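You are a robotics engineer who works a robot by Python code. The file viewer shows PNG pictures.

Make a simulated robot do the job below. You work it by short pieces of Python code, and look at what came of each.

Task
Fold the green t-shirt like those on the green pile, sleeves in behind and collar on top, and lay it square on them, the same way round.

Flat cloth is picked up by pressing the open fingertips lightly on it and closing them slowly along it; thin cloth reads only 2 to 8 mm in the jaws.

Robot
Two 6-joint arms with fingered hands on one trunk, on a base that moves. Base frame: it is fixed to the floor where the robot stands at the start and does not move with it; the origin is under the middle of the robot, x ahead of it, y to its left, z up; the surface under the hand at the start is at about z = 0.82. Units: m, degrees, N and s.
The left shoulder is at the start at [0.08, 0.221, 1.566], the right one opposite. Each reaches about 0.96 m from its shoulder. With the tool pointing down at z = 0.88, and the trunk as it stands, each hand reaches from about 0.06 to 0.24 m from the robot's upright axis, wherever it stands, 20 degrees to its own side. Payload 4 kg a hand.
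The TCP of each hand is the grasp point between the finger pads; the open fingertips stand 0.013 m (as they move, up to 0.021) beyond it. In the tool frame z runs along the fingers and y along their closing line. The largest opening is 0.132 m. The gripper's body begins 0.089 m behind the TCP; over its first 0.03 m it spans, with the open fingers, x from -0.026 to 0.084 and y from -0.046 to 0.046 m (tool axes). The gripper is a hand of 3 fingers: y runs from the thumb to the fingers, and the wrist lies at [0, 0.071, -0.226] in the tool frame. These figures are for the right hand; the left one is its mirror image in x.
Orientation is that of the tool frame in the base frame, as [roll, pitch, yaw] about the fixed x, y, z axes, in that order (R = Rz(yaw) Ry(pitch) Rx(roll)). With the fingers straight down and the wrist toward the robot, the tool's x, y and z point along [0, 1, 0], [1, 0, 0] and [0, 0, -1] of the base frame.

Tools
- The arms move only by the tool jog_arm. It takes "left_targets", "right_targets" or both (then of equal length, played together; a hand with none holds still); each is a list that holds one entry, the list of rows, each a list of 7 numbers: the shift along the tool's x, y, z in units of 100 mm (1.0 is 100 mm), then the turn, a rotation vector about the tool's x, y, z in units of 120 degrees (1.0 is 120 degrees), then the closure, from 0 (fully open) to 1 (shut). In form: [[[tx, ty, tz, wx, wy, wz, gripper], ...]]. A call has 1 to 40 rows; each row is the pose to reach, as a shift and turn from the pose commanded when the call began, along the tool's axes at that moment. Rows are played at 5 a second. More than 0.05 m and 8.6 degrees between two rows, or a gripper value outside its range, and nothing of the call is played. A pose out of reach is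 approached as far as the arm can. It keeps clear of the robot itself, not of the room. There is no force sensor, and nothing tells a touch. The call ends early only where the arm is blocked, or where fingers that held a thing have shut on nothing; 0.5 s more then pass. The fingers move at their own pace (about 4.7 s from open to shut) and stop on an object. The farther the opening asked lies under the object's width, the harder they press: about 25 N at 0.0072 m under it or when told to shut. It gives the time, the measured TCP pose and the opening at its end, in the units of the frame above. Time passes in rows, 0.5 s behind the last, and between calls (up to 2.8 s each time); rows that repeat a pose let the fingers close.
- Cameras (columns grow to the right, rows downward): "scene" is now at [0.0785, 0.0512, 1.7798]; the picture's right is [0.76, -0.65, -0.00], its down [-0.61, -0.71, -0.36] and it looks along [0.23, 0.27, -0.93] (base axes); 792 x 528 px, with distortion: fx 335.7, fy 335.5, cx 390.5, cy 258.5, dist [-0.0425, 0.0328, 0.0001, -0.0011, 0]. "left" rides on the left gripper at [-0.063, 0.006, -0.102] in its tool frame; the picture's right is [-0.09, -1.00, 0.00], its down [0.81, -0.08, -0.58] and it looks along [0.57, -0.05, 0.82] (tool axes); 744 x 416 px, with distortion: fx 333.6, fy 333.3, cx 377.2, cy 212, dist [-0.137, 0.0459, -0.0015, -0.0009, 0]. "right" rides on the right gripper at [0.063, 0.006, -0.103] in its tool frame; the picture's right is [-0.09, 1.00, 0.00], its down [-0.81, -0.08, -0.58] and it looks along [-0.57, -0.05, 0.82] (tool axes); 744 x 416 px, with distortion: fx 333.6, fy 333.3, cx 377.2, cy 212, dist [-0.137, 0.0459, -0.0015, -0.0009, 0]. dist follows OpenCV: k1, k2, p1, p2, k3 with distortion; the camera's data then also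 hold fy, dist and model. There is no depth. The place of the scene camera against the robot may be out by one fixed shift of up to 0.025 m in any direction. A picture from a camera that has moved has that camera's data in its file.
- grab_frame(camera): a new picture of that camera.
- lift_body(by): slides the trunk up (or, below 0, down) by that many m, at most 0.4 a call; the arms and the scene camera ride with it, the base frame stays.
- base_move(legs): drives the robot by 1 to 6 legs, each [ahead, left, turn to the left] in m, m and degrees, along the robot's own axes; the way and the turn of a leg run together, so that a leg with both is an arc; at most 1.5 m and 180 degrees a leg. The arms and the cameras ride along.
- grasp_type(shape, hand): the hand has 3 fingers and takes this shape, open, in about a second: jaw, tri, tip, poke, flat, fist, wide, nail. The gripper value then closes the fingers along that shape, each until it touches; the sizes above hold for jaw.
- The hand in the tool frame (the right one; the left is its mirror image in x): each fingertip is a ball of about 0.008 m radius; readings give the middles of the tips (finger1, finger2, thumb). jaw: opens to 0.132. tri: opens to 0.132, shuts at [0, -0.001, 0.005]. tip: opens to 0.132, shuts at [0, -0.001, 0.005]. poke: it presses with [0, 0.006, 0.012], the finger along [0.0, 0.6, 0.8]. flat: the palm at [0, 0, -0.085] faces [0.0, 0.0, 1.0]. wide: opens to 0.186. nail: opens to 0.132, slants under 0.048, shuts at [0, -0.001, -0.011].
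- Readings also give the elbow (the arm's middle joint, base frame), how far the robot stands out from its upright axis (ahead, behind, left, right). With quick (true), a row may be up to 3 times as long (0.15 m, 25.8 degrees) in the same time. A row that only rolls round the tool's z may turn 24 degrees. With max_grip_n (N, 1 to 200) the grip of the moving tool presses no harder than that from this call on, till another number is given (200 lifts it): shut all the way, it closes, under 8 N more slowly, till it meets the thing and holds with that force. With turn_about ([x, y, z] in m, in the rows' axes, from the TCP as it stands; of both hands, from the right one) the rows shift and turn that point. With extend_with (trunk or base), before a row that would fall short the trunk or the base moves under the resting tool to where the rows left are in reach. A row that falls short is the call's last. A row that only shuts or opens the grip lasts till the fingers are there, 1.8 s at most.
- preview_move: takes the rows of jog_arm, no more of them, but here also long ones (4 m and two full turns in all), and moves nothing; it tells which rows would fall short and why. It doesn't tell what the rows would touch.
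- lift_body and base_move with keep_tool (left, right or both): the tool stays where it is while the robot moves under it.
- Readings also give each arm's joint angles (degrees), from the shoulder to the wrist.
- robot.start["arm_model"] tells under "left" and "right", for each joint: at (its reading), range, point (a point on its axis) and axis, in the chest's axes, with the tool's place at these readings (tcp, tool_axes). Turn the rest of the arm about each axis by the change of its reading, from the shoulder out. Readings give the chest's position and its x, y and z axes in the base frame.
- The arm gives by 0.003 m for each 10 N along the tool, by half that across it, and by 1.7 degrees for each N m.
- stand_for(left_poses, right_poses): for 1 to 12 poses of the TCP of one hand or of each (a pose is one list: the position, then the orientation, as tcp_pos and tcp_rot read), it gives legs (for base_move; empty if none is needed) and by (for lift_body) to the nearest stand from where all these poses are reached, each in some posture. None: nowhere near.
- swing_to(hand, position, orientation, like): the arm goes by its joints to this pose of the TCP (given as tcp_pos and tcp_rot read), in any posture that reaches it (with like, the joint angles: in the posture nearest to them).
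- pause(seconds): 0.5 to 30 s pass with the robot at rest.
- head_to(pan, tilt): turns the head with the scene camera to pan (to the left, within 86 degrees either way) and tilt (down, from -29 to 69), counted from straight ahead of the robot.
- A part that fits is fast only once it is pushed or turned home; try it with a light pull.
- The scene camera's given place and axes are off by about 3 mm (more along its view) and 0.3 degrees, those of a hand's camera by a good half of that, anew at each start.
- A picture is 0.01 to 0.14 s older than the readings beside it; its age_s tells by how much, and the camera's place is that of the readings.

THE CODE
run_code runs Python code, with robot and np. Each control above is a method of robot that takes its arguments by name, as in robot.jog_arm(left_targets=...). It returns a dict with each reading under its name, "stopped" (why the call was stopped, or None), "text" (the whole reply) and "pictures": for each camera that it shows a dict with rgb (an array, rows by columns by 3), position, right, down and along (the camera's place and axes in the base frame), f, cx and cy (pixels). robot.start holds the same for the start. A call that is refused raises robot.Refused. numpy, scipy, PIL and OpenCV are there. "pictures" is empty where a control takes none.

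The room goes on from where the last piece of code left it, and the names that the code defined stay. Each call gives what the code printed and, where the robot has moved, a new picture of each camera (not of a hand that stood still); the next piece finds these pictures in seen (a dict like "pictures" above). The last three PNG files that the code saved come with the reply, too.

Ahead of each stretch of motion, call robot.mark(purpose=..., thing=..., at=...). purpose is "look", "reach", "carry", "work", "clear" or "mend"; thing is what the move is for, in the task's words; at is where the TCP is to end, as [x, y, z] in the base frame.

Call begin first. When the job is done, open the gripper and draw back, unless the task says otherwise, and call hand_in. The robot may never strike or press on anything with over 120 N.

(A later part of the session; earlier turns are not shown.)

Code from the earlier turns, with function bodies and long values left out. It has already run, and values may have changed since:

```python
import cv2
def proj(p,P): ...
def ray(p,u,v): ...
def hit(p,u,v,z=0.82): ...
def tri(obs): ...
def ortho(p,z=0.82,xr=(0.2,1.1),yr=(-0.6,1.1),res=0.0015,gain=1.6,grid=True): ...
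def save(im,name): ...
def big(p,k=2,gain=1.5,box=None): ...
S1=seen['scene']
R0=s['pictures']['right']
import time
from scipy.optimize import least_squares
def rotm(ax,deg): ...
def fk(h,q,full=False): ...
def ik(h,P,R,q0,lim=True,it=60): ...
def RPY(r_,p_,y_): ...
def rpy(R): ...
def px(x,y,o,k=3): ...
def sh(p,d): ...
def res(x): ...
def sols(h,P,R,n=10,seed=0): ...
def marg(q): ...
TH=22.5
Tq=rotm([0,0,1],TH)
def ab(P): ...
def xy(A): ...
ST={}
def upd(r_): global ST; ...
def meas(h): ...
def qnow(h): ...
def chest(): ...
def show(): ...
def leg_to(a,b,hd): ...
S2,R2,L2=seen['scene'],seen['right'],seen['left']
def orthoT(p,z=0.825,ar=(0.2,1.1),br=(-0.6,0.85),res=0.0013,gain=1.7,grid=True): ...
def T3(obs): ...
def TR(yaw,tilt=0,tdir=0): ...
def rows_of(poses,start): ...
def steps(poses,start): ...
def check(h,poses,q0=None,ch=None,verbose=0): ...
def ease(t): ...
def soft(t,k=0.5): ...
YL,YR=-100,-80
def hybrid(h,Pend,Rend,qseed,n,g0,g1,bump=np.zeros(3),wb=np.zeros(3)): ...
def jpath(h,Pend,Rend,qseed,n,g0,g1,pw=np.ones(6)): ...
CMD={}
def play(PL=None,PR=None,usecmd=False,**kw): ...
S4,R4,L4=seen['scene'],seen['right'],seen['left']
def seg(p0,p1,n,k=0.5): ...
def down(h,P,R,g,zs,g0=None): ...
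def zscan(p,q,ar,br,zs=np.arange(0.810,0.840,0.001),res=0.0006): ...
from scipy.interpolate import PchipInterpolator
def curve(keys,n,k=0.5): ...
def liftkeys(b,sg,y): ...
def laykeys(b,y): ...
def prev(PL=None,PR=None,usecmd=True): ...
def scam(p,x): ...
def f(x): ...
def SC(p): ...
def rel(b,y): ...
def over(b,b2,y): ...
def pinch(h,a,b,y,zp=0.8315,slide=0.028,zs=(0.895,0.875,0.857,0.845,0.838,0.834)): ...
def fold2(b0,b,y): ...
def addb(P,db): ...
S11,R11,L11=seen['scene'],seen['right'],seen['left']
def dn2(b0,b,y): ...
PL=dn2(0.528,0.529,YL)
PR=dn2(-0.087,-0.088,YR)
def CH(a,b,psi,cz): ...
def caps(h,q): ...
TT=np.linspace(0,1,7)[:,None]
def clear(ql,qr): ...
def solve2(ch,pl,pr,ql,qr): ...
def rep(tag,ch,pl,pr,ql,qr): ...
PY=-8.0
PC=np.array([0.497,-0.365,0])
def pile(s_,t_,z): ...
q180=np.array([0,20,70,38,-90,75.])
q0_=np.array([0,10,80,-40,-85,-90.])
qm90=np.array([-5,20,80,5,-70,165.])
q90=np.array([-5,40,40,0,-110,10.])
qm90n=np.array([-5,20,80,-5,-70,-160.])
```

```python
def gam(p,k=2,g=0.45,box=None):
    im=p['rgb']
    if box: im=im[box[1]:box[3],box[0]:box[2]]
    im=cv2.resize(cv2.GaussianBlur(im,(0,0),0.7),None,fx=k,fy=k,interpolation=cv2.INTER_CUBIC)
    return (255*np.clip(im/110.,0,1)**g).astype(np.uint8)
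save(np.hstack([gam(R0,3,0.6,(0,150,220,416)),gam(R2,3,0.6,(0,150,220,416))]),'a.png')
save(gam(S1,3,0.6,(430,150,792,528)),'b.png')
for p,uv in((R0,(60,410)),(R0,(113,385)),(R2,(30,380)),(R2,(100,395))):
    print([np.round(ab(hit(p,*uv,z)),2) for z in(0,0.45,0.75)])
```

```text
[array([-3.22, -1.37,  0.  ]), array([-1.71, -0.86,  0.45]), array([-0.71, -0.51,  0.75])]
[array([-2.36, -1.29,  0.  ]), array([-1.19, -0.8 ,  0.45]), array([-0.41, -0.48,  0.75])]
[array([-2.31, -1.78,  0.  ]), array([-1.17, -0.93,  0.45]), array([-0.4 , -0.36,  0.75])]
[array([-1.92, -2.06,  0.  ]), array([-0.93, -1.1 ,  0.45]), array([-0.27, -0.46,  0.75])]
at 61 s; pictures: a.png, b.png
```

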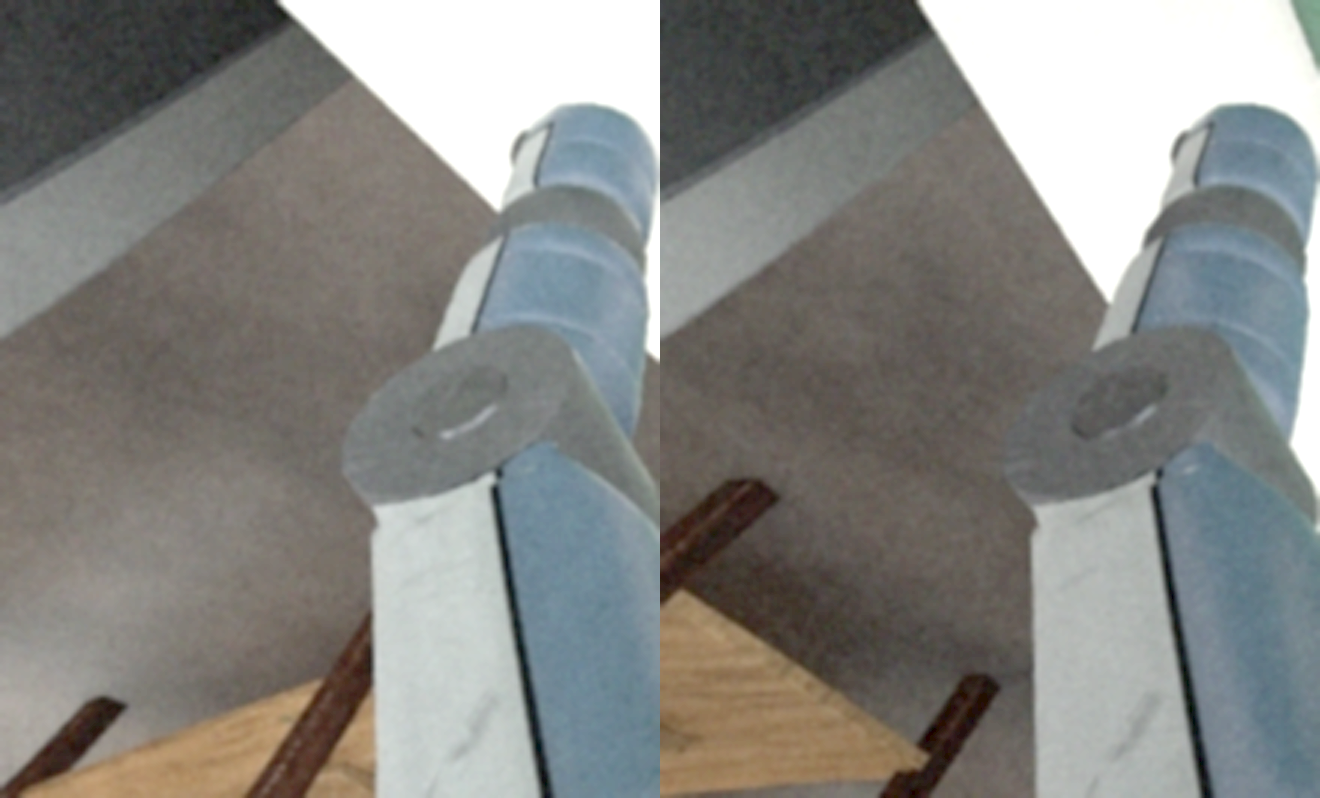

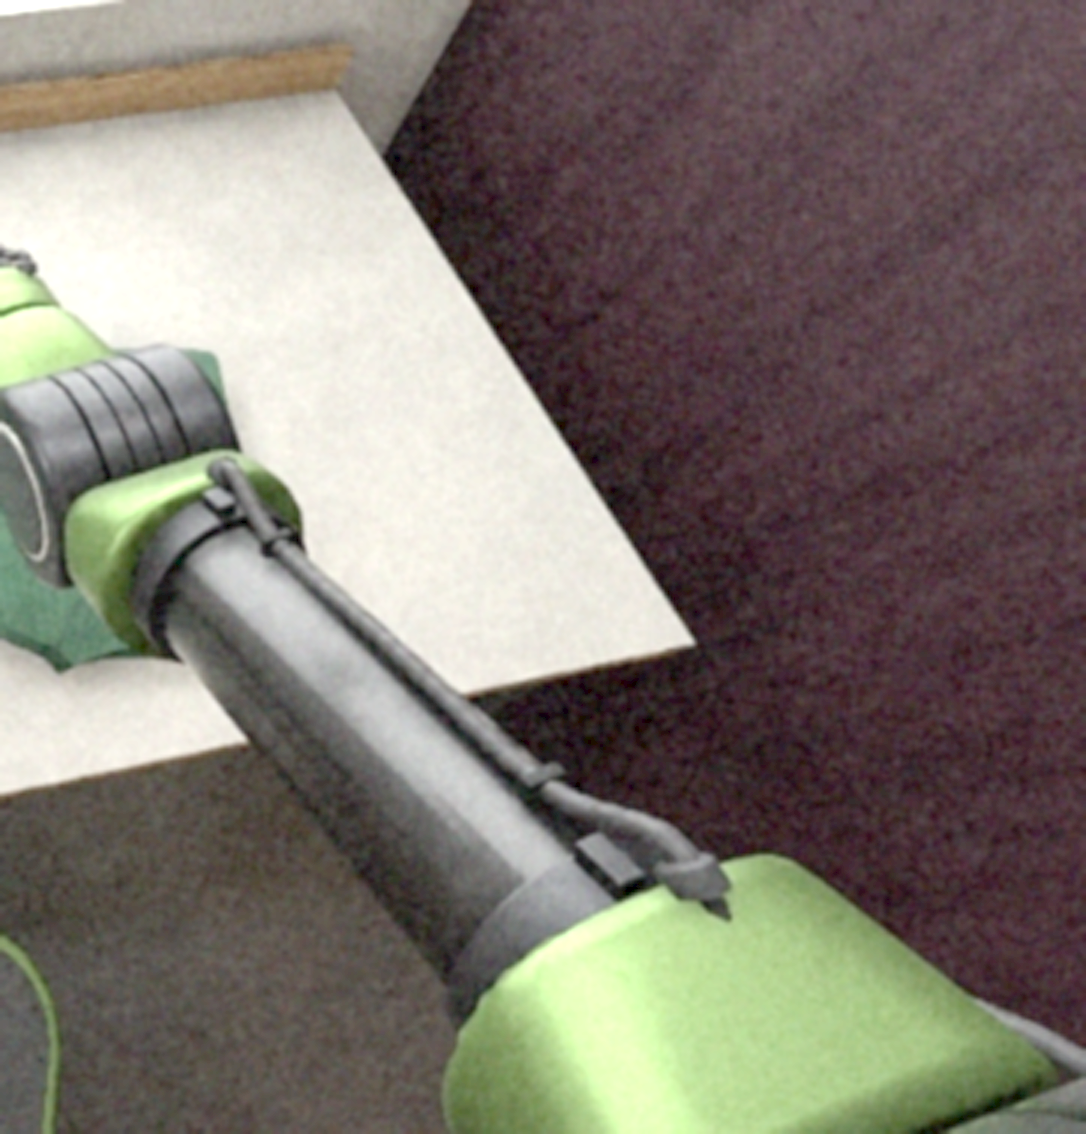

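```python
print('shelf feet',ab(hit(R0,38,385,0)),ab(hit(R2,33,314,0)),ab(hit(R2,108,378,0)))
print('wall foot line',[np.round(ab(hit(R0,u,v,0)),2) for u,v in((277,322),(259,412))])
q=SC(S1)
for uv in((558.3,202.7),(586,150)):
    d=ab(ray(q,*uv));o_=ab(q['position']);print([np.round(o_+d*(a-o_[0])/d[0],2) for a in(1.08,1.15,1.25)])
print(T3([(SC(S1),558.3,202.7),(SC(S4),703,175)]))
save(gam(R0,3,0.6,(200,250,480,416)),'a.png')
# search stand at the pile
def PL_(s_,z,yaw,tilt): return (pile(s_,.092,z),TR(yaw+PY,tilt,PY))
def PR_(s_,z,yaw,tilt): return (pile(s_,-.092,z),TR(yaw+PY,tilt,PY))
for base in[(0.02,-0.40,10),(0.02,-0.44,15),(0.02,-0.47,20)]:
  for cz in(1.46,1.50):
    print(base,cz)
    rep('end',CH(*base,cz),PL_(.315,.88,-102,-5),PR_(.315,.88,78,15),qm90,q90)
    rep('mid',CH(*base,cz),PL_(.23,1.0,-105,0),PR_(.23,1.0,75,28),qm90,q90)
    rep('top',CH(*base,cz),PL_(.12,1.13,-108,5),PR_(.12,1.13,72,42),qm90,q90)
    rep('carry',CH(*base,cz),PL_(.13,1.21,-108,10),PR_(.13,1.21,72,48),qm90,q90)
```

```text
shelf feet [-2.9144 -1.0194  0.    ] [-1.6669 -1.003   0.    ] [-1.6672 -1.7836  0.    ]
wall foot line [array([-0.63, -1.19,  0.  ]), array([-1.56, -2.1 ,  0.  ])]
[array([ 1.08, -1.05,  0.62]), array([ 1.15, -1.12,  0.53]), array([ 1.25, -1.22,  0.41])]
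[array([ 1.08, -1.04,  0.93]), array([ 1.15, -1.11,  0.87]), array([ 1.25, -1.21,  0.78])]
(array([ 0.9455, -0.8894,  0.8055]), [[np.float64(-2.5), np.float64(-3.5)], [np.float64(2.6), np.float64(4.6)]])
(0.02, -0.4, 10) 1.46
end            [-21  30  59   8 -55 168] [  -3   21   74   17 -114   36] m 3 0 clr 0.052 
mid            [-21  15 101   8 -77 169] [ -10    5  115   17 -125   49] m 3 -9 clr 0.055 
top            [ -21    9  135   10 -100  170] [ -27   -3  147    8 -134   65] m 2 -19 clr 0.060 
carry          [ -21   19  139   10 -109  171] [ -29    9  153    2 -147   62] m 0 -32 clr 0.061 
(0.02, -0.4, 10) 1.5
end            [-21  31  50   9 -47 167] [  -3   22   66   16 -108   34] m 5 7 clr 0.052 
mid            [-21  13  97   8 -71 168] [ -10    3  111   15 -118   47] m 4 -3 clr 0.055 
top            [-21   4 132   9 -92 169] [ -27   -8  144    7 -125   63] m 3 -10 clr 0.060 
carry          [ -21   12  138    9 -101  170] [ -29    1  151    2 -137   61] m 1 -22 clr 0.061 
(0.02, -0.44, 15) 1.46
end            [-21  33  54  11 -53 163] [  -1   19   76   19 -114   40] m 8 1 clr 0.052 
mid            [-21  17  98  11 -77 164] [ -10    4  116   17 -124   54] m 7 -8 clr 0.055 
top            [ -19   10  132   14 -100  166] [ -29   -2  147    6 -134   71] m 6 -18 clr 0.060 
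carry          [ -19   20  137   15 -108  168] [ -32   10  151   -2 -147   66] m 3 -31 clr 0.061 
(0.02, -0.44, 15) 1.5
end            [-21  35  43  12 -45 161] [  -1   20   69   18 -107   38] m 11 7 clr 0.052 
mid            [-21  15  94  12 -71 163] [ -10    2  112   16 -117   52] m 9 -2 clr 0.055 
top            [-19   6 130  14 -92 164] [ -30   -8  143    5 -125   70] m 8 -9 clr 0.060 
carry          [ -19   14  135   15 -101  166] [ -32    2  149   -1 -137   67] m 5 -22 clr 0.061 
(0.02, -0.47, 20) 1.46
end            [-23  37  47  13 -51 158] [   1   18   79   19 -114   43] m 13 1 clr 0.052 
mid            [-22  19  95  14 -76 160] [  -8    3  117   17 -123   58] m 11 -7 clr 0.055 
top            [-19  13 129  18 -99 162] [ -30   -1  146    4 -133   75] m 9 -18 clr 0.060 
carry          [ -19   22  133   19 -107  166] [ -32   10  151   -4 -147   70] m 6 -31 clr 0.061 
(0.02, -0.47, 20) 1.5
end            [-23  41  33  16 -41 155] [   1   18   71   19 -107   41] m 17 7 clr 0.052 
mid            [-22  18  90  14 -71 159] [  -8    1  113   16 -116   56] m 13 -1 clr 0.055 
top            [-19   8 126  18 -93 160] [ -30   -7  143    4 -124   74] m 11 -9 clr 0.060 
carry          [ -19   16  132   19 -100  163] [ -32    3  149   -3 -137   71] m 8 -22 clr 0.061
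at 61 s; pictures: a.png
```

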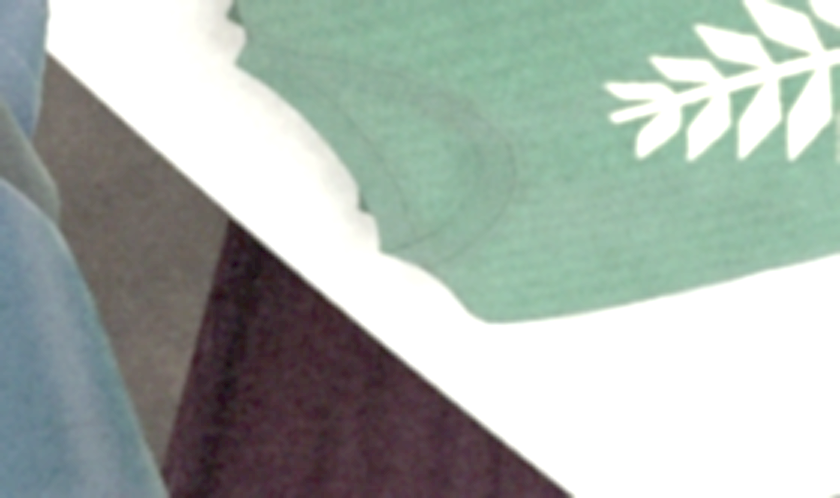

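```python
def mg2(q): return min(marg(q),(q[2]-22)/2)
def best(h,ch,fn,s_,z,yaw,tilts,q0):
    c,A=ch;out=[];q=q0
    for t in tilts:
        P,R=fn(s_,z,yaw,t);qq,e=ik(h,A.T@(P-c),A.T@R,q,lim=False,it=25)
        if e<1e-3 and qq[2]>0: q=qq;out.append((mg2(qq),t,qq))
    return max(out,key=lambda x:min(x[0],8)-abs(x[1])*0.02) if out else (-99,0,q0)
res_=[];t0=time.time()
for a0 in(-0.06,-0.02,0.02):
 for b0 in(-0.36,-0.42,-0.48):
  for ps in(8,16,24):
   for cz in(1.50,1.54,1.58):
    ch=CH(a0,b0,ps,cz)
    e=[best('left',ch,PL_,.315,.88,-102,(-5,5,15),qm90),best('right',ch,PR_,.315,.88,78,(5,12,20),q90),
       best('left',ch,PL_,.10,1.125,-106,(5,20),np.array([-19,6,130,14,-92,164.])),best('right',ch,PR_,.10,1.125,72,(35,45,55),np.array([-30,-8,143,5,-125,70.]))]
    res_.append((min(x[0] for x in e),a0,b0,ps,cz,[(round(x[0]),x[1]) for x in e]))
res_.sort(key=lambda x:-x[0])
for x in res_[:14]:print(round(x[0],1),x[1:])
print(time.time()-t0)
```

```text
10.5 (-0.02, -0.42, 8, 1.54, [(12, 15), (11, 20), (11, 20), (12, 55)])
9.6 (0.02, -0.48, 16, 1.54, [(10, 5), (10, 5), (14, 5), (11, 55)])
8.7 (0.02, -0.48, 8, 1.54, [(11, -5), (9, 12), (13, 5), (11, 55)])
8.5 (0.02, -0.42, 8, 1.54, [(10, -5), (13, 12), (9, 20), (8, 55)])
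8.4 (0.02, -0.42, 8, 1.58, [(8, 5), (12, 20), (12, 20), (11, 45)])
7.7 (0.02, -0.48, 8, 1.58, [(10, 5), (8, 20), (17, 5), (10, 45)])
7.5 (0.02, -0.48, 24, 1.54, [(8, 15), (9, 5), (14, 5), (8, 55)])
6.3 (-0.02, -0.48, 8, 1.54, [(9, 5), (6, 20), (14, 5), (12, 55)])
6.1 (0.02, -0.48, 16, 1.58, [(6, 15), (8, 12), (16, 5), (11, 45)])
5.5 (-0.06, -0.42, 8, 1.5, [(11, 15), (9, 20), (9, 20), (6, 55)])
5.4 (-0.02, -0.42, 8, 1.5, [(12, 5), (11, 12), (9, 20), (5, 55)])
5.1 (-0.02, -0.48, 16, 1.54, [(5, 15), (14, 20), (14, 5), (12, 55)])
4.9 (0.02, -0.42, 16, 1.54, [(9, 5), (9, 5), (10, 20), (5, 55)])
4.5 (0.02, -0.42, 16, 1.58, [(4, 15), (12, 12), (12, 20), (9, 45)])
2.825698137283325
at 61 s; pictures: none, as the robot has not moved
```

```python
G1=0.39;BM=0.222
def rel2(b,y): return [(xy([0.677+0.001*i,b,z]),TR(y,-19),g) for i,(z,g) in enumerate(zip([.844,.845,.846,.847,.849,.853],[.95,.9,.85,.8,.76,.72]))]
def curve3(keys,n,k=0.5):
    K=np.array(keys,float);d=np.r_[0,np.cumsum(np.linalg.norm(np.diff(K[:,:3],axis=0),axis=1)+0.002*np.abs(np.diff(K[:,3]))+1e-4)]
    f=PchipInterpolator(d/d[-1],K);out=[]
    for i in range(1,n+1):
        v=f(soft(i/n,k));out.append((xy(v[:3]),TR(v[3],v[4],v[6] if len(v)>6 else 0),v[5]))
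    return out
PL=rel2(.529,YL)+curve3([(.682,.529,.853,YL,-19,.72),(.69,.527,.89,YL-2,-14,.66),(.685,.49,.935,YL-14,-6,.58),(.665,.33,.945,-160,0,.45),(.655,BM,.925,-188,0,G1)],20,0.4)
PR=rel2(-.088,YR)+curve3([(.682,-.088,.853,YR,-19,.72),(.69,-.087,.89,YR+2,-14,.66),(.66,-.05,.935,YR+12,-6,.58),(.54,.115,.945,-30,0,.45),(.47,BM,.925,-8,0,G1)],20,0.4)
QL=check('left',PL);QR=check('right',PR);print(steps(PL,CMD['left']),steps(PR,CMD['right']),min(clear(a,b) for a,b in zip(QL,QR)))
if prev(PL,PR):
    robot.mark(purpose="reach", thing="green t-shirt: let go of the far fold, on to the middle of the strip", at=list(xy([0.655,BM,0.925])))
    r=play(PL,PR,usecmd=True)
```

```text
left err 0.0000 min [-14.  28.  45.  11. -94. 101.] max [ 11.  40.  81.  40. -66. 158.] end [-14.  36.  64.  40. -94. 101.] dq 6.5
right err 0.0000 min [-24.   6.  46.  10. -91. 129.] max [  9.  40. 109.  33. -67. 160.] end [-24.   6. 108.  33. -91. 129.] dq 8.8
(np.float64(0.022), np.float64(6.2)) (np.float64(0.0266), np.float64(4.9)) 0.04952201534609496
preview: every row is in reach
left ab [0.6557 0.2222 0.9237] [180.   -0.4 172.1] w 0.0804 q [-13.7  35.3  65.   39.9 -94.3 101.2]
right ab [0.4711 0.223  0.9257] [-179.6   -0.1   -8.2] w 0.08 q [-23.7   5.8 109.2  33.3 -90.5 129.5]
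t 70.0 base ab [0.014 0.211] -0.2 chest z 1.4113 stopped None
at 70 s; pictures: scene, right, left
```

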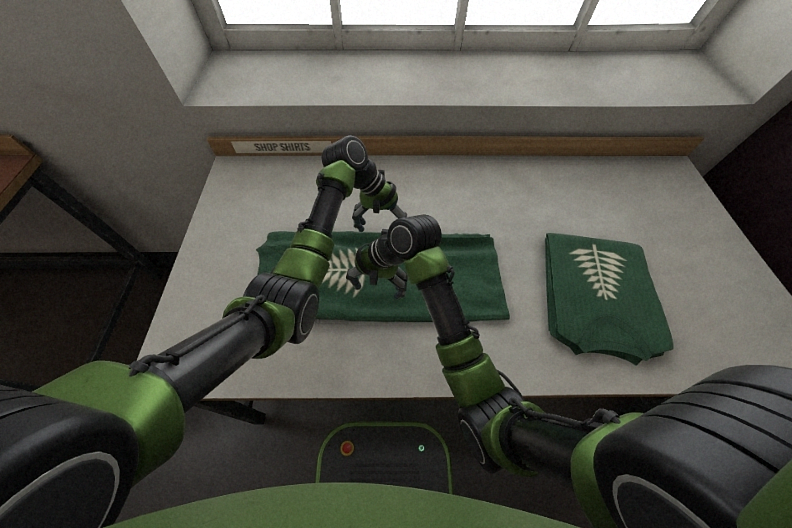

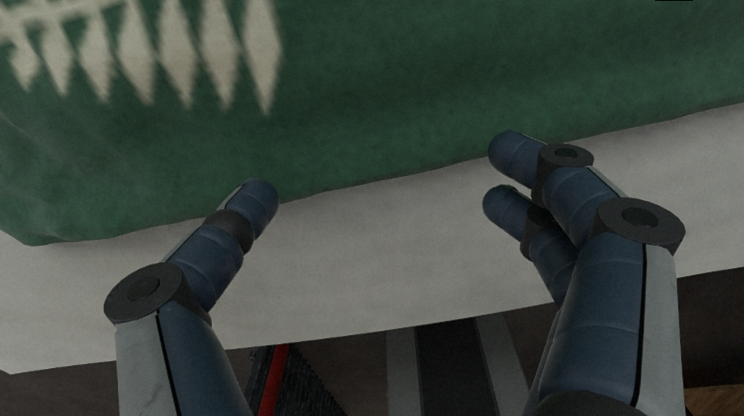

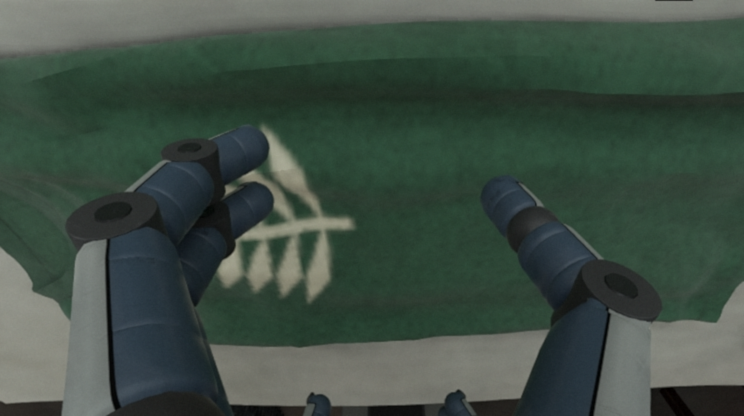

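```python
S12,R12,L12=seen['scene'],seen['right'],seen['left']
save(orthoT(SC(S12),z=0.83,ar=(0.28,0.8),br=(-0.58,0.65),res=0.0009,gain=2.2),'a.png')
save(np.vstack([orthoT(L12,z=0.834,ar=(0.38,0.76),br=(-0.15,0.62),res=0.0007,gain=2.4),orthoT(R12,z=0.834,ar=(0.36,0.6),br=(-0.15,0.62),res=0.0007,gain=2.4)]),'b.png')
save(big(S12,4,2.2,(245,215,525,335)),'c.png')
```

```text
at 70 s; pictures: a.png, b.png, c.png
```

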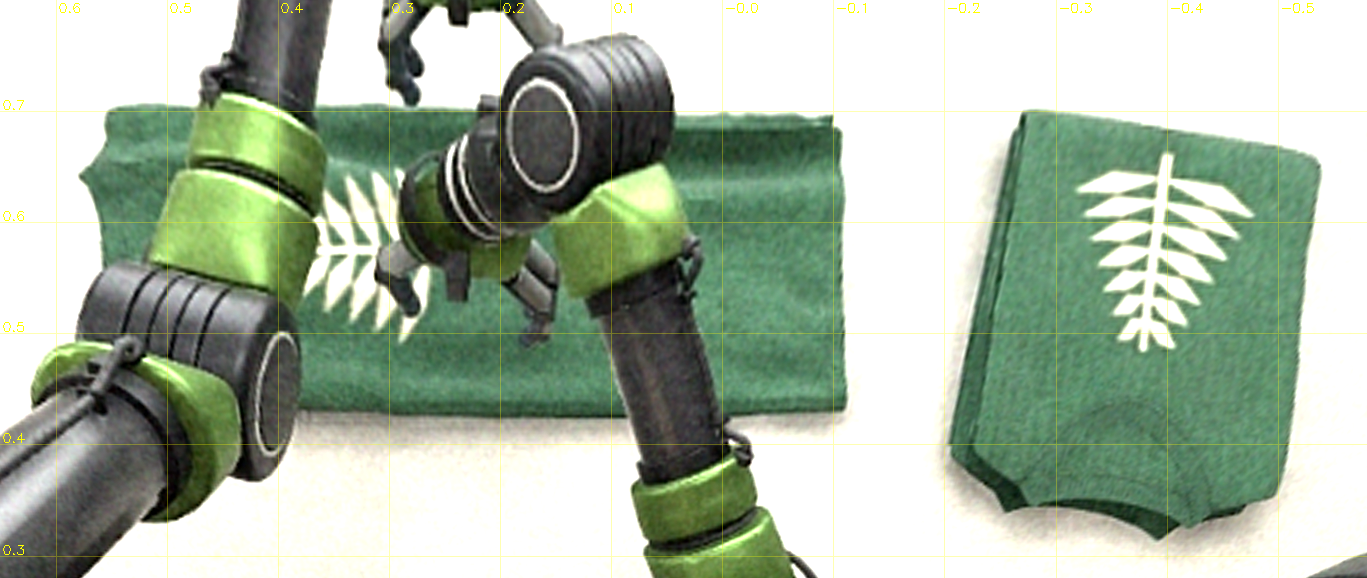

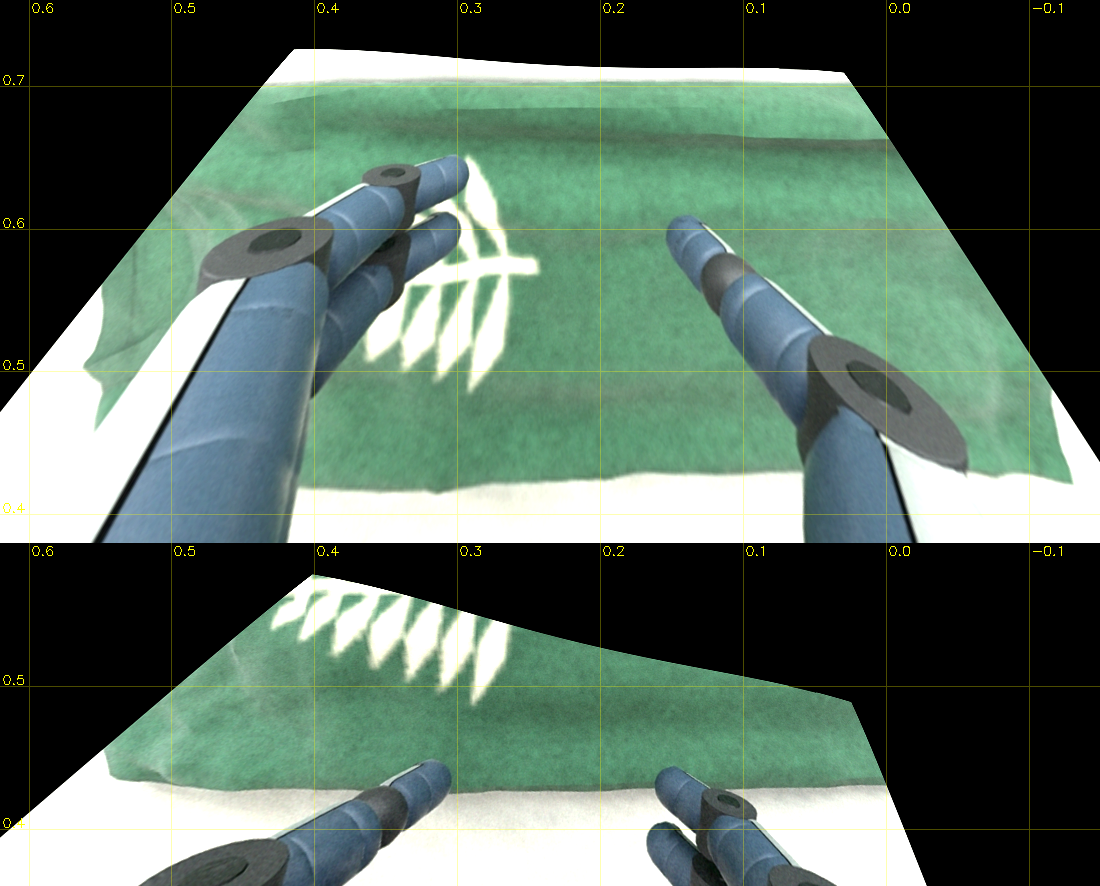

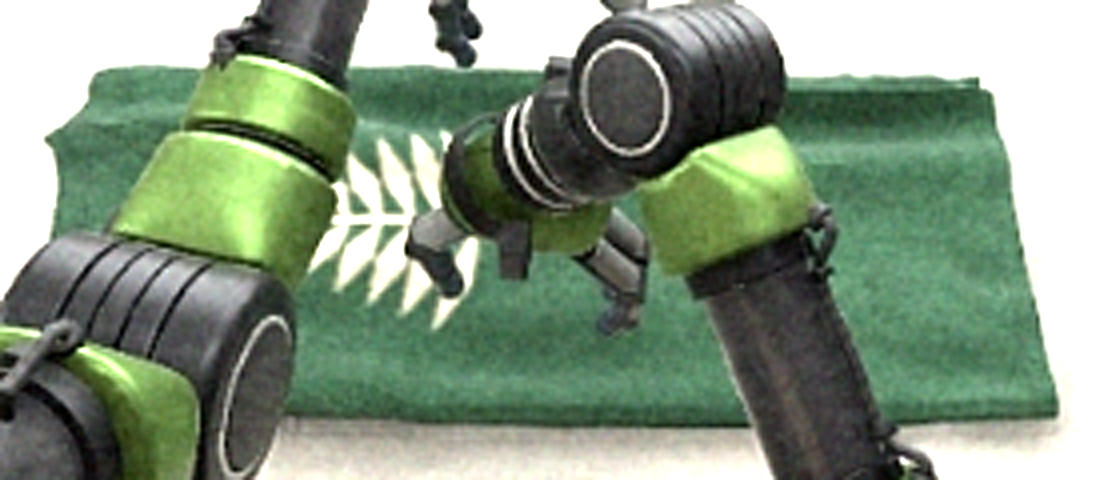

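```python
BM=0.220
def pinch3(h,a,y,zp=0.833):
    R=Tq@RPY(180,0,y)@rotm([1,0,0],-0.7);P=xy([a,BM,zp])
    d=down(h,P,R,G1,[0.908,0.885,0.865,0.85,0.842,0.837,zp,zp])
    c=[(P,R,g) for g in np.linspace(G1,1,13)[1:].tolist()+[1]]
    return d,c
dL_,cL=pinch3('left',0.654,172);dR_,cR=pinch3('right',0.472,-8)
for h,d in(('left',dL_),('right',dR_)):
    print([np.round((d[-1][0]+d[-1][1]@np.array(t))[2],4) for t in ST[h+'_fingertips']])
if prev(dL_,dR_,False):
    robot.mark(purpose="work", thing="green t-shirt: pinch the half-way line", at=list(cL[-1][0]))
    r=play(dL_,dR_)
    r=play(cL,cR,usecmd=True);print(ST['left_fingertips'],ST['right_fingertips'])
```

```text
[np.float64(0.8291), np.float64(0.8288), np.float64(0.8275)]
[np.float64(0.8289), np.float64(0.8291), np.float64(0.8283)]
preview: every row is in reach
left ab [0.655  0.2197 0.8376] [179.2   0.4 172.2] w 0.0801 q [-14.2  36.3  48.8  39.3 -81.8  91.6]
right ab [0.4718 0.22   0.837 ] [179.4  -0.2  -8.3] w 0.0796 q [-23.6   3.6  96.8  33.3 -78.9 121.5]
t 72.4 base ab [0.014 0.211] -0.2 chest z 1.4114 stopped None
left ab [0.655  0.2196 0.836 ] [179.2   0.3 172.2] w 0.019 q [-14.3  36.2  48.8  39.3 -81.7  91.7]
right ab [0.4725 0.2191 0.8355] [179.3  -0.1  -8.2] w 0.0192 q [-23.5   3.6  96.6  33.3 -78.9 121.3]
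t 77.0 base ab [0.014 0.211] -0.2 chest z 1.4113 stopped None
[[-0.0129, 0.0117, 0.0031], [0.012, 0.0121, 0.0025], [0.0006, -0.0102, 0.0003]] [[0.0118, 0.0119, 0.0032], [-0.0121, 0.0128, 0.0023], [0.0005, -0.0112, -0.0003]]
at 77 s; pictures: scene, right, left
```

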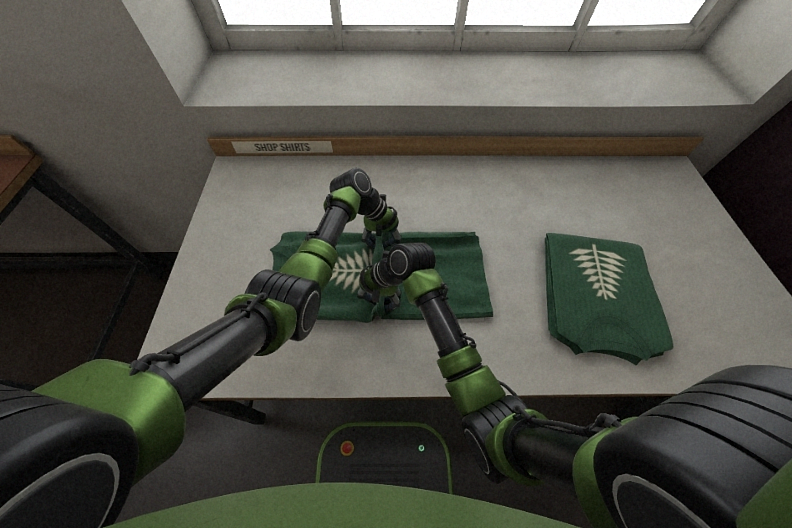

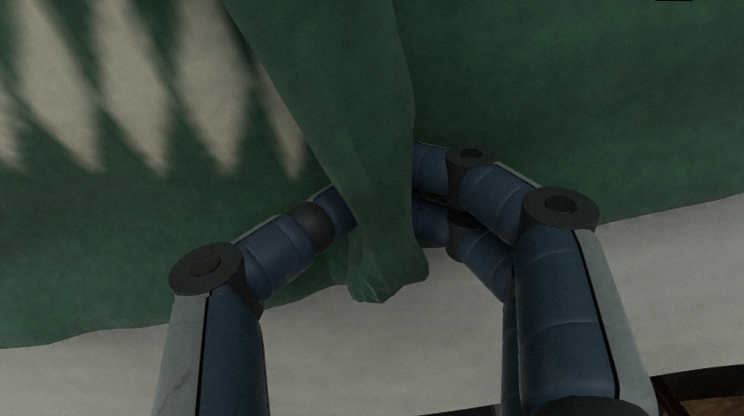

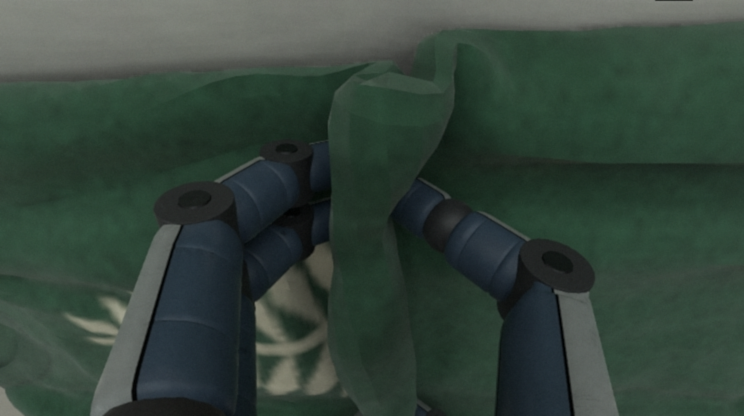

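```python
robot.mark(purpose="work", thing="green t-shirt: fold in half, hem in behind", at=list(xy([0.654,BM,1.185])))
r=upd(robot.lift_body(by=0.17));show()
PL=seg((*meas('left'),1),(xy([0.654,BM,1.185]),TR(172),1),12,0.7);PR=seg((*meas('right'),1),(xy([0.472,BM,1.185]),TR(-8),1),12,0.7)
check('left',PL);check('right',PR)
if r['stopped'] is None and min(ST['left_gripper_width'],ST['right_gripper_width'])>0.012 and prev(PL,PR,False):
    r=play(PL,PR)
```

```text
left ab [0.6549 0.2204 1.0025] [179.2   0.2 172.2] w 0.0179 q [-14.2  36.   48.7  39.4 -81.6  91.5]
right ab [0.4722 0.2193 1.002 ] [179.3   0.   -8.2] w 0.0182 q [-23.6   3.4  96.5  33.3 -78.6 121.2]
t 79.8 base ab [0.014 0.211] -0.2 chest z 1.5809 stopped None
left err 0.0000 min [ -14.   35.   48.   39. -104.   92.] max [-14.  38.  75.  41. -82. 109.] end [ -14.   38.   75.   41. -104.  109.] dq 3.5
right err 0.0000 min [ -24.    4.   96.   33. -103.  122.] max [-23.  12. 117.  34. -79. 137.] end [ -23.   12.  117.   34. -103.  137.] dq 2.8
preview: every row is in reach
left ab [0.6543 0.2195 1.1857] [179.8  -0.2 171.8] w 0.0179 q [ -14.1   38.1   75.9   41.1 -104.6  110.1]
right ab [0.473  0.2203 1.1857] [179.8   0.   -7.7] w 0.0182 q [ -23.4   12.2  117.7   34.3 -103.7  137.4]
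t 82.9 base ab [0.014 0.211] -0.2 chest z 1.5809 stopped None
at 83 s; pictures: scene, right, left
```

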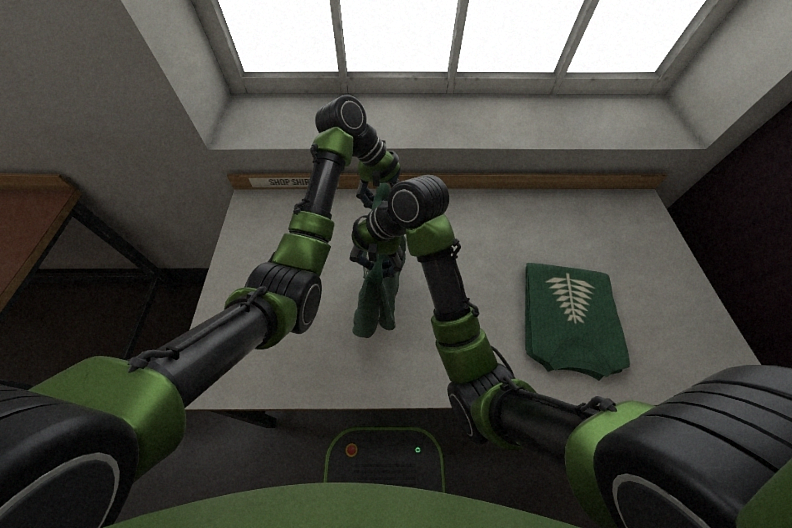

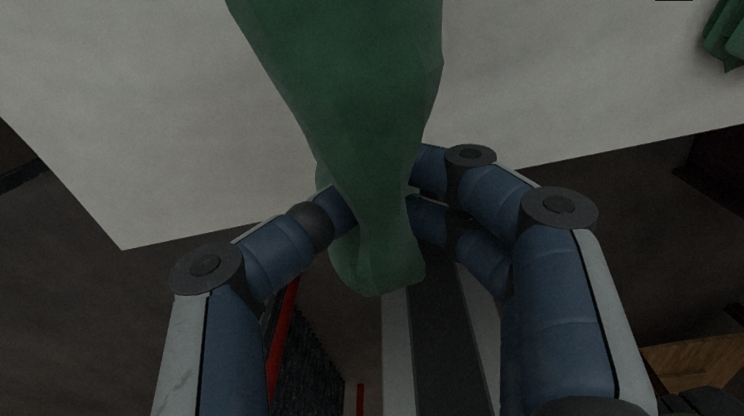

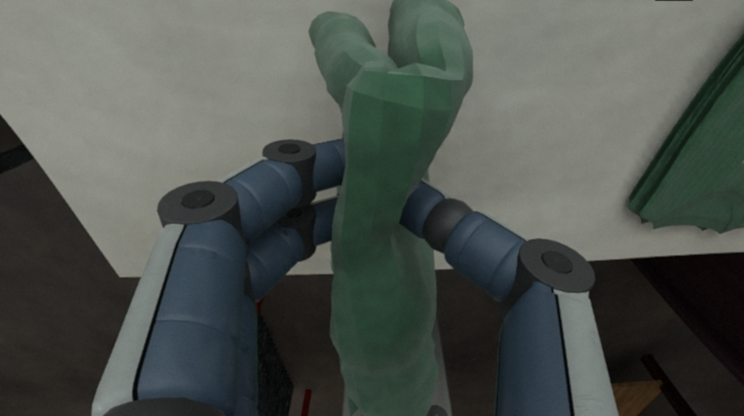

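```python
S13,R13,L13=seen['scene'],seen['right'],seen['left']
save(big(S13,7,2.6,(325,230,435,370)),'a.png')
save(big(L13,4,2.2,(280,0,520,200)),'b.png')
q=SC(S13)
for uv in((362,337),(388,329)):
    d=ab(ray(q,*uv));o_=ab(q['position']);print([np.round(o_+d*(a-o_[0])/d[0],3) for a in(0.41,0.425,0.44)])
save(np.hstack([orthoT(SC(S13),z=0.85,ar=(0.28,0.75),br=(-0.58,-0.17),res=0.0007,gain=2.0),orthoT(SC(S12),z=0.85,ar=(0.28,0.75),br=(-0.58,-0.17),res=0.0007,gain=2.0),]),'c.png')
```

```text
[array([0.41 , 0.268, 0.923]), array([0.425, 0.272, 0.878]), array([0.44 , 0.276, 0.834])]
[array([0.41 , 0.198, 0.986]), array([0.425, 0.198, 0.944]), array([0.44 , 0.199, 0.903])]
at 83 s; pictures: a.png, b.png, c.png
```

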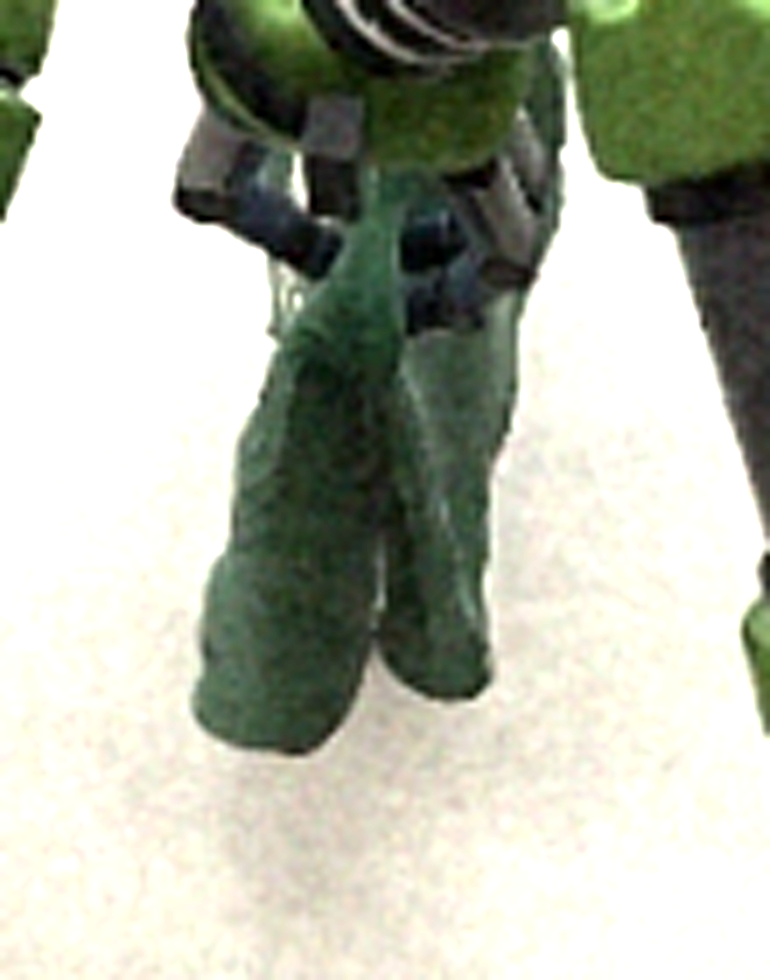

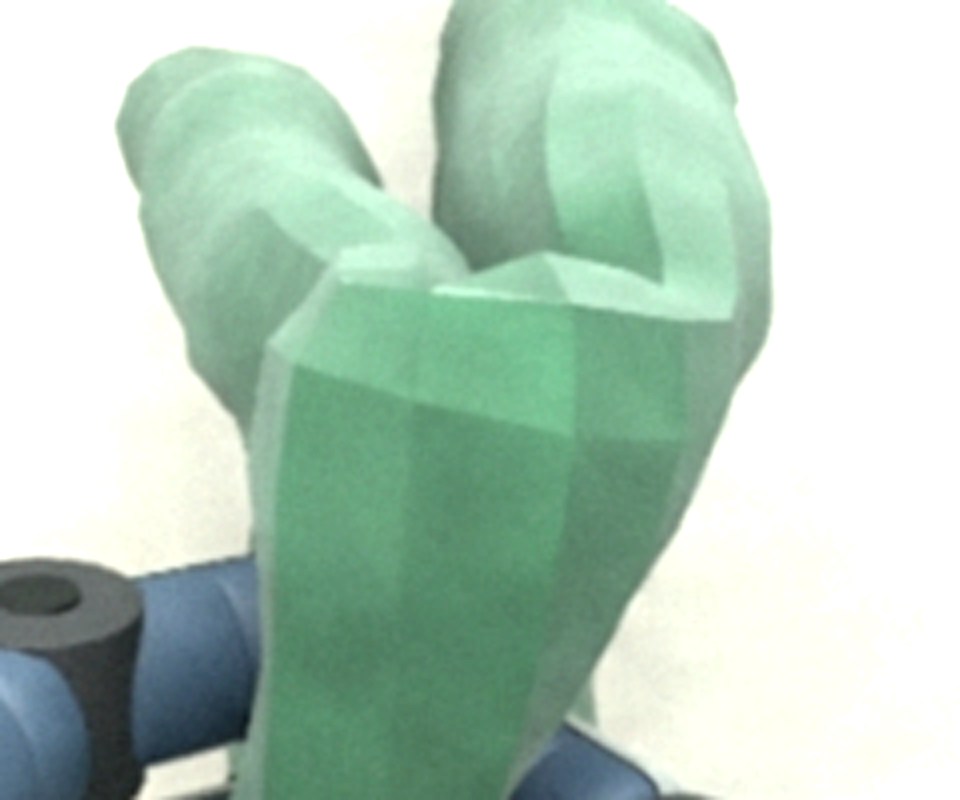

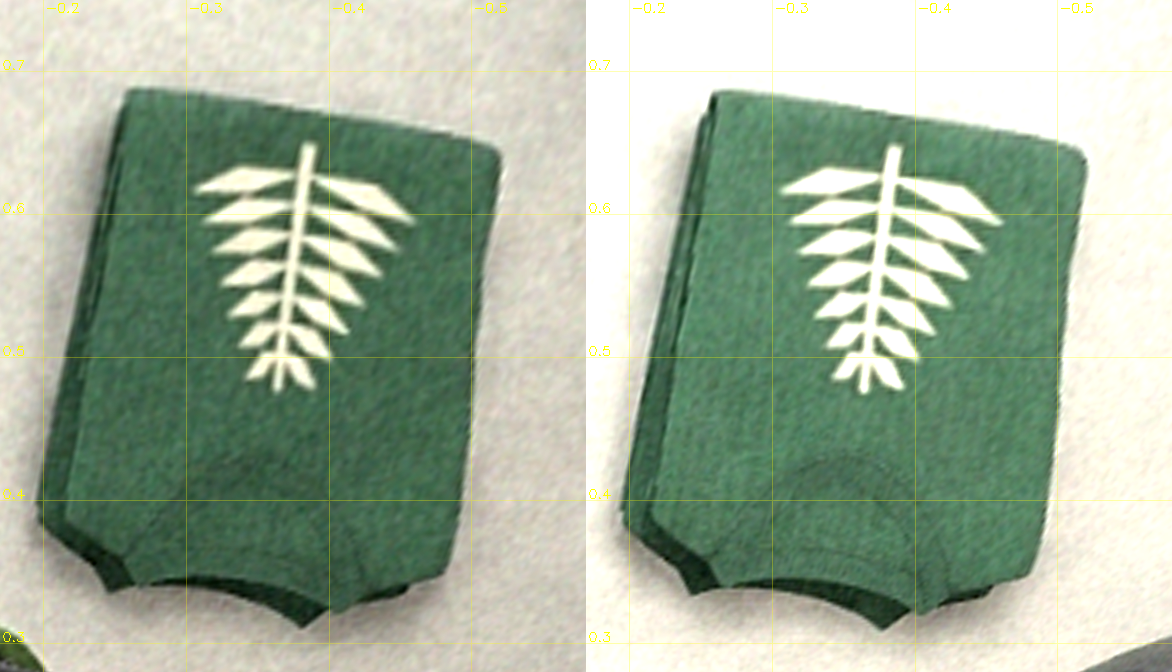

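```python
PY=-8.3;PC=np.array([0.499,-0.364,0]);HS=0.091
def pair(mid,phi,twl,twr,tl,tr,g=1,hs=HS):
    """mid: table xyz; phi: table yaw of the shirt's axis (collar->fold); tw: twist; t: tilt along that axis"""
    n=rotm([0,0,1],phi)@np.array([0,1.,0]);mid=np.array(mid,float)
    return (xy(mid+hs*n),TR(phi-90+twl,tl,phi),g),(xy(mid-hs*n),TR(phi+90+twr,tr,phi),g)
def pmid(s_,z,t_=0): return ab(pile(s_,t_,z))
STAND=(0.02,-0.46,12.0)
b0=ST['robot x, y, heading'];B0=ab([b0[0],b0[1],0]);h0=b0[2]-TH
rel_=rotm([0,0,1],-STAND[2])@(pmid(0.105,0)-[STAND[0],STAND[1],0]);print(rel_)
M1=B0+rotm([0,0,1],h0)@rel_+[0,0,1.185];phi1=PY-STAND[2]+h0
M0=np.array([0.5635,0.22,1.1857]);n=20;PP=[]
for i in range(1,n+1):
    t=soft(i/n,0.7);u=t**1.3
    PP.append(pair(M0+(M1-M0)*t**1.5,-90+(phi1+90)*t,-8-6*t,-8-8*t,24*u,52*u))
PL=[p[0] for p in PP];PR=[p[1] for p in PP]
QL=check('left',PL);QR=check('right',PR);print(steps(PL,meas('left')),steps(PR,meas('right')),min(clear(a,b) for a,b in zip(QL,QR)))
prev(PL,PR,False)
def laydown(s0,z0,s1=0.318,z1=0.882,n=24,t_=0):
    K=np.array([(s0,z0,-14,-16,24,52),(s0+0.05,z0-0.055,-13,-15,18,44),(s1-0.095,z1+0.105,-12,-13,10,31),(s1-0.035,z1+0.035,-11,-11,3,16),(s1,z1,-10,-10,0,9)])
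    d=np.r_[0,np.cumsum(np.linalg.norm(np.diff(K[:,:2],axis=0),axis=1))];f=PchipInterpolator(d/d[-1],K);out=[]
    for i in range(1,n+1):
        v=f(soft(i/n,0.6));out.append(pair(pmid(v[0],v[1],t_),PY,*v[2:]))
    return [p[0] for p in out],[p[1] for p in out]
a,b=laydown(0.105,1.13)
Q1=check('left',a,QL[-1],CH(*STAND,1.526));Q2=check('right',b,QR[-1],CH(*STAND,1.526));print(min(clear(x,y) for x,y in zip(Q1,Q2)))
```

```text
[0.4252 0.0177 0.    ]
left err 0.0000 min [ -14.  -15.   75.   19. -104.  110.] max [ -7.  38. 138.  42. -62. 156.] end [-11. -15. 138.  19. -62. 156.] dq 4.8
right err 0.0719 min [ -45.  -12.  117.   -8. -115.   72.] max [ -23.   13.  138.   35. -104.  136.] end [ -45.  -12.  138.   -8. -111.   72.] dq 5.2
(np.float64(0.0158), np.float64(4.6)) (np.float64(0.0075), np.float64(5.6)) 0.0270135255276761
preview: right hand would fall short: row 7, 8, 9, 10, 11, 12, 13, 14, 15, 16, 17, 18, 19, 20 (row 7: joint 5 at its end (1 is at the shoulder); short by 0.006 m and 4.0 degrees; another posture of the arm reaches the last pose; with extend_with the robot looks for a place from which the rows are in reach)
left fingertips at the last pose, as now bent (base frame): [[0.309, 0.482, 1.179], [0.305, 0.459, 1.177], [0.324, 0.466, 1.189]]
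right fingertips at the last pose, as now bent (base frame): [[0.333, 0.296, 1.195], [0.33, 0.272, 1.19], [0.315, 0.29, 1.177]]
left err 0.0000 min [-17. -14.  47.  14. -62. 156.] max [-11.  30. 136.  19. -39. 159.] end [-17.  30.  47.  14. -39. 158.] dq 5.1
right err 0.0000 min [ -43.  -11.   47.   -7. -111.   36.] max [  -6.   31.  137.   19. -103.   71.] end [  -6.   31.   47.   19. -103.   36.] dq 5.8
0.048073146187172754
at 84 s; pictures: scene
```

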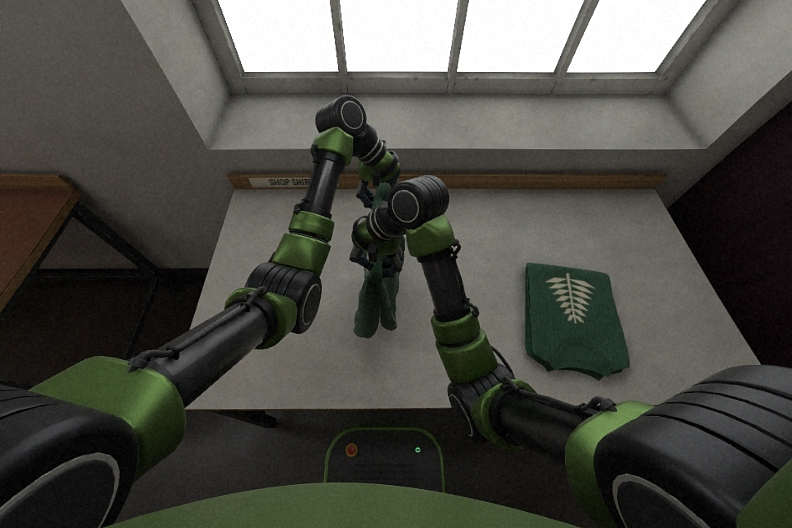

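```python
def turnpath(x,n=20):
    PP=[]
    for i in range(1,n+1):
        t=soft(i/n,0.7);sn=np.sin(np.pi*t)
        mid=M0+(M1-M0)*t+np.array([x[0],x[1],0])*0.05*sn
        PP.append(pair(mid,-90+(phi1+90)*t,-8-6*t+x[2]*5*sn,-8-8*t+x[3]*5*sn,24*t+x[4]*10*sn,54*t+x[5]*10*sn))
    return PP
c_now=chest()
def cost(x):
    ql,qr=qnow('left'),qnow('right');e=[]
    for pl,pr in turnpath(x,8):
        ql,qr,_=solve2(c_now,pl,pr,ql,qr)
        e+=[max(0,6-marg(ql)),max(0,6-marg(qr)),max(0,0.04-clear(ql,qr))*300]
    return np.r_[e,0.6*x]
o=least_squares(cost,np.zeros(6),diff_step=None,x_scale=1,method='trf',max_nfev=25,jac='2-point');print(o.x,np.round(o.fun,1))
PP=turnpath(o.x);PL=[p[0] for p in PP];PR=[p[1] for p in PP]
QL=check('left',PL);QR=check('right',PR);print(steps(PL,meas('left')),steps(PR,meas('right')),min(clear(a,b) for a,b in zip(QL,QR)))
ok=prev(PL,PR,False)
# the lay-down as seen from the chest, appended to the turn
c2,A2=CH(*STAND,1.526);c1,A1_=c_now
def tonow(P): return [(A1_@A2.T@(p-c2)+c1,A1_@A2.T@R,g) for p,R,g in P]
a,b=laydown(0.105,1.13)
ok2=prev(PL+tonow(a)[1::2],PR+tonow(b)[1::2],False)
```

```text
[ 2.238   0.8495 -0.0267 -2.6021  0.8564  1.3394] [ 0.   0.   0.2  0.   0.1  0.   0.   0.2  0.   0.   0.   0.   0.   0.   0.   0.   0.   0.   0.   0.5  0.   0.   0.3  0.   1.3  0.5 -0.  -1.6  0.5  0.8]
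left err 0.0000 min [ -13.  -15.   73.   19. -103.  110.] max [  2.  39. 138.  53. -62. 156.] end [-11. -15. 138.  19. -62. 156.] dq 6.7
right err 0.0000 min [ -46.  -13.  101.  -10. -110.   73.] max [ -24.   23.  138.   33. -104.  137.] end [ -46.  -13.  138.  -10. -109.   73.] dq 5.0
(np.float64(0.0279), np.float64(4.7)) (np.float64(0.0198), np.float64(5.7)) 0.035608657388358195
preview: every row is in reach
preview: every row is in reach
at 84 s; pictures: scene
```

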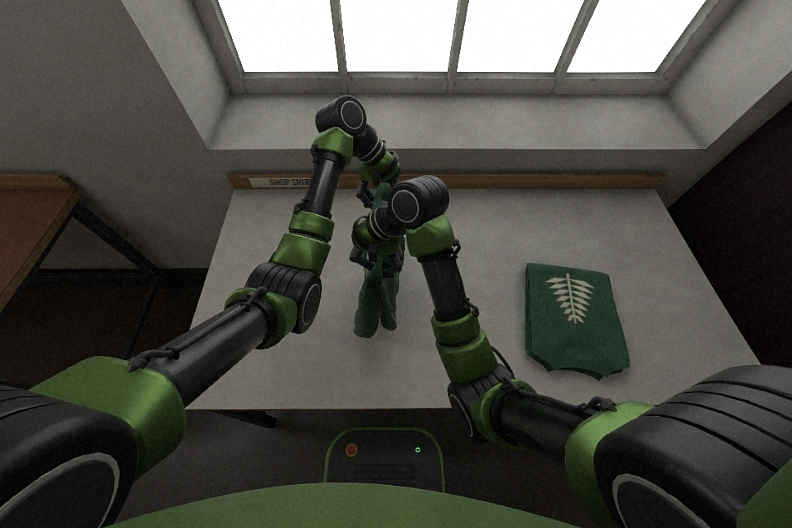

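```python
show()
PP=turnpath(o.x,24);PL=[p[0] for p in PP];PR=[p[1] for p in PP]
if prev(PL,PR,False):
    robot.mark(purpose="carry", thing="folded green t-shirt to the green pile", at=list(pile(0.318,HS,0.882)))
    r=play(PL,PR)
```

```text
left ab [0.6543 0.2195 1.1857] [179.8  -0.2 171.8] w 0.0179 q [ -14.1   38.1   75.9   41.1 -104.6  110.1]
right ab [0.473  0.2203 1.1857] [179.8   0.   -7.7] w 0.0182 q [ -23.4   12.2  117.7   34.3 -103.7  137.4]
t 82.9 base ab [0.014 0.211] -0.2 chest z 1.5809 stopped None
preview: every row is in reach
left ab [0.4705 0.3119 1.1852] [-156.3    5.5 -123.3] w 0.0172 q [-11.6 -15.3 138.1  19.4 -61.7 155.8]
right ab [0.4066 0.142  1.1853] [127.2 -12.6  59.8] w 0.016 q [ -46.1  -12.8  138.1  -10.  -109.8   73. ]
t 89.4 base ab [0.014 0.211] -0.2 chest z 1.581 stopped None
at 89 s; pictures: scene, right, left
```

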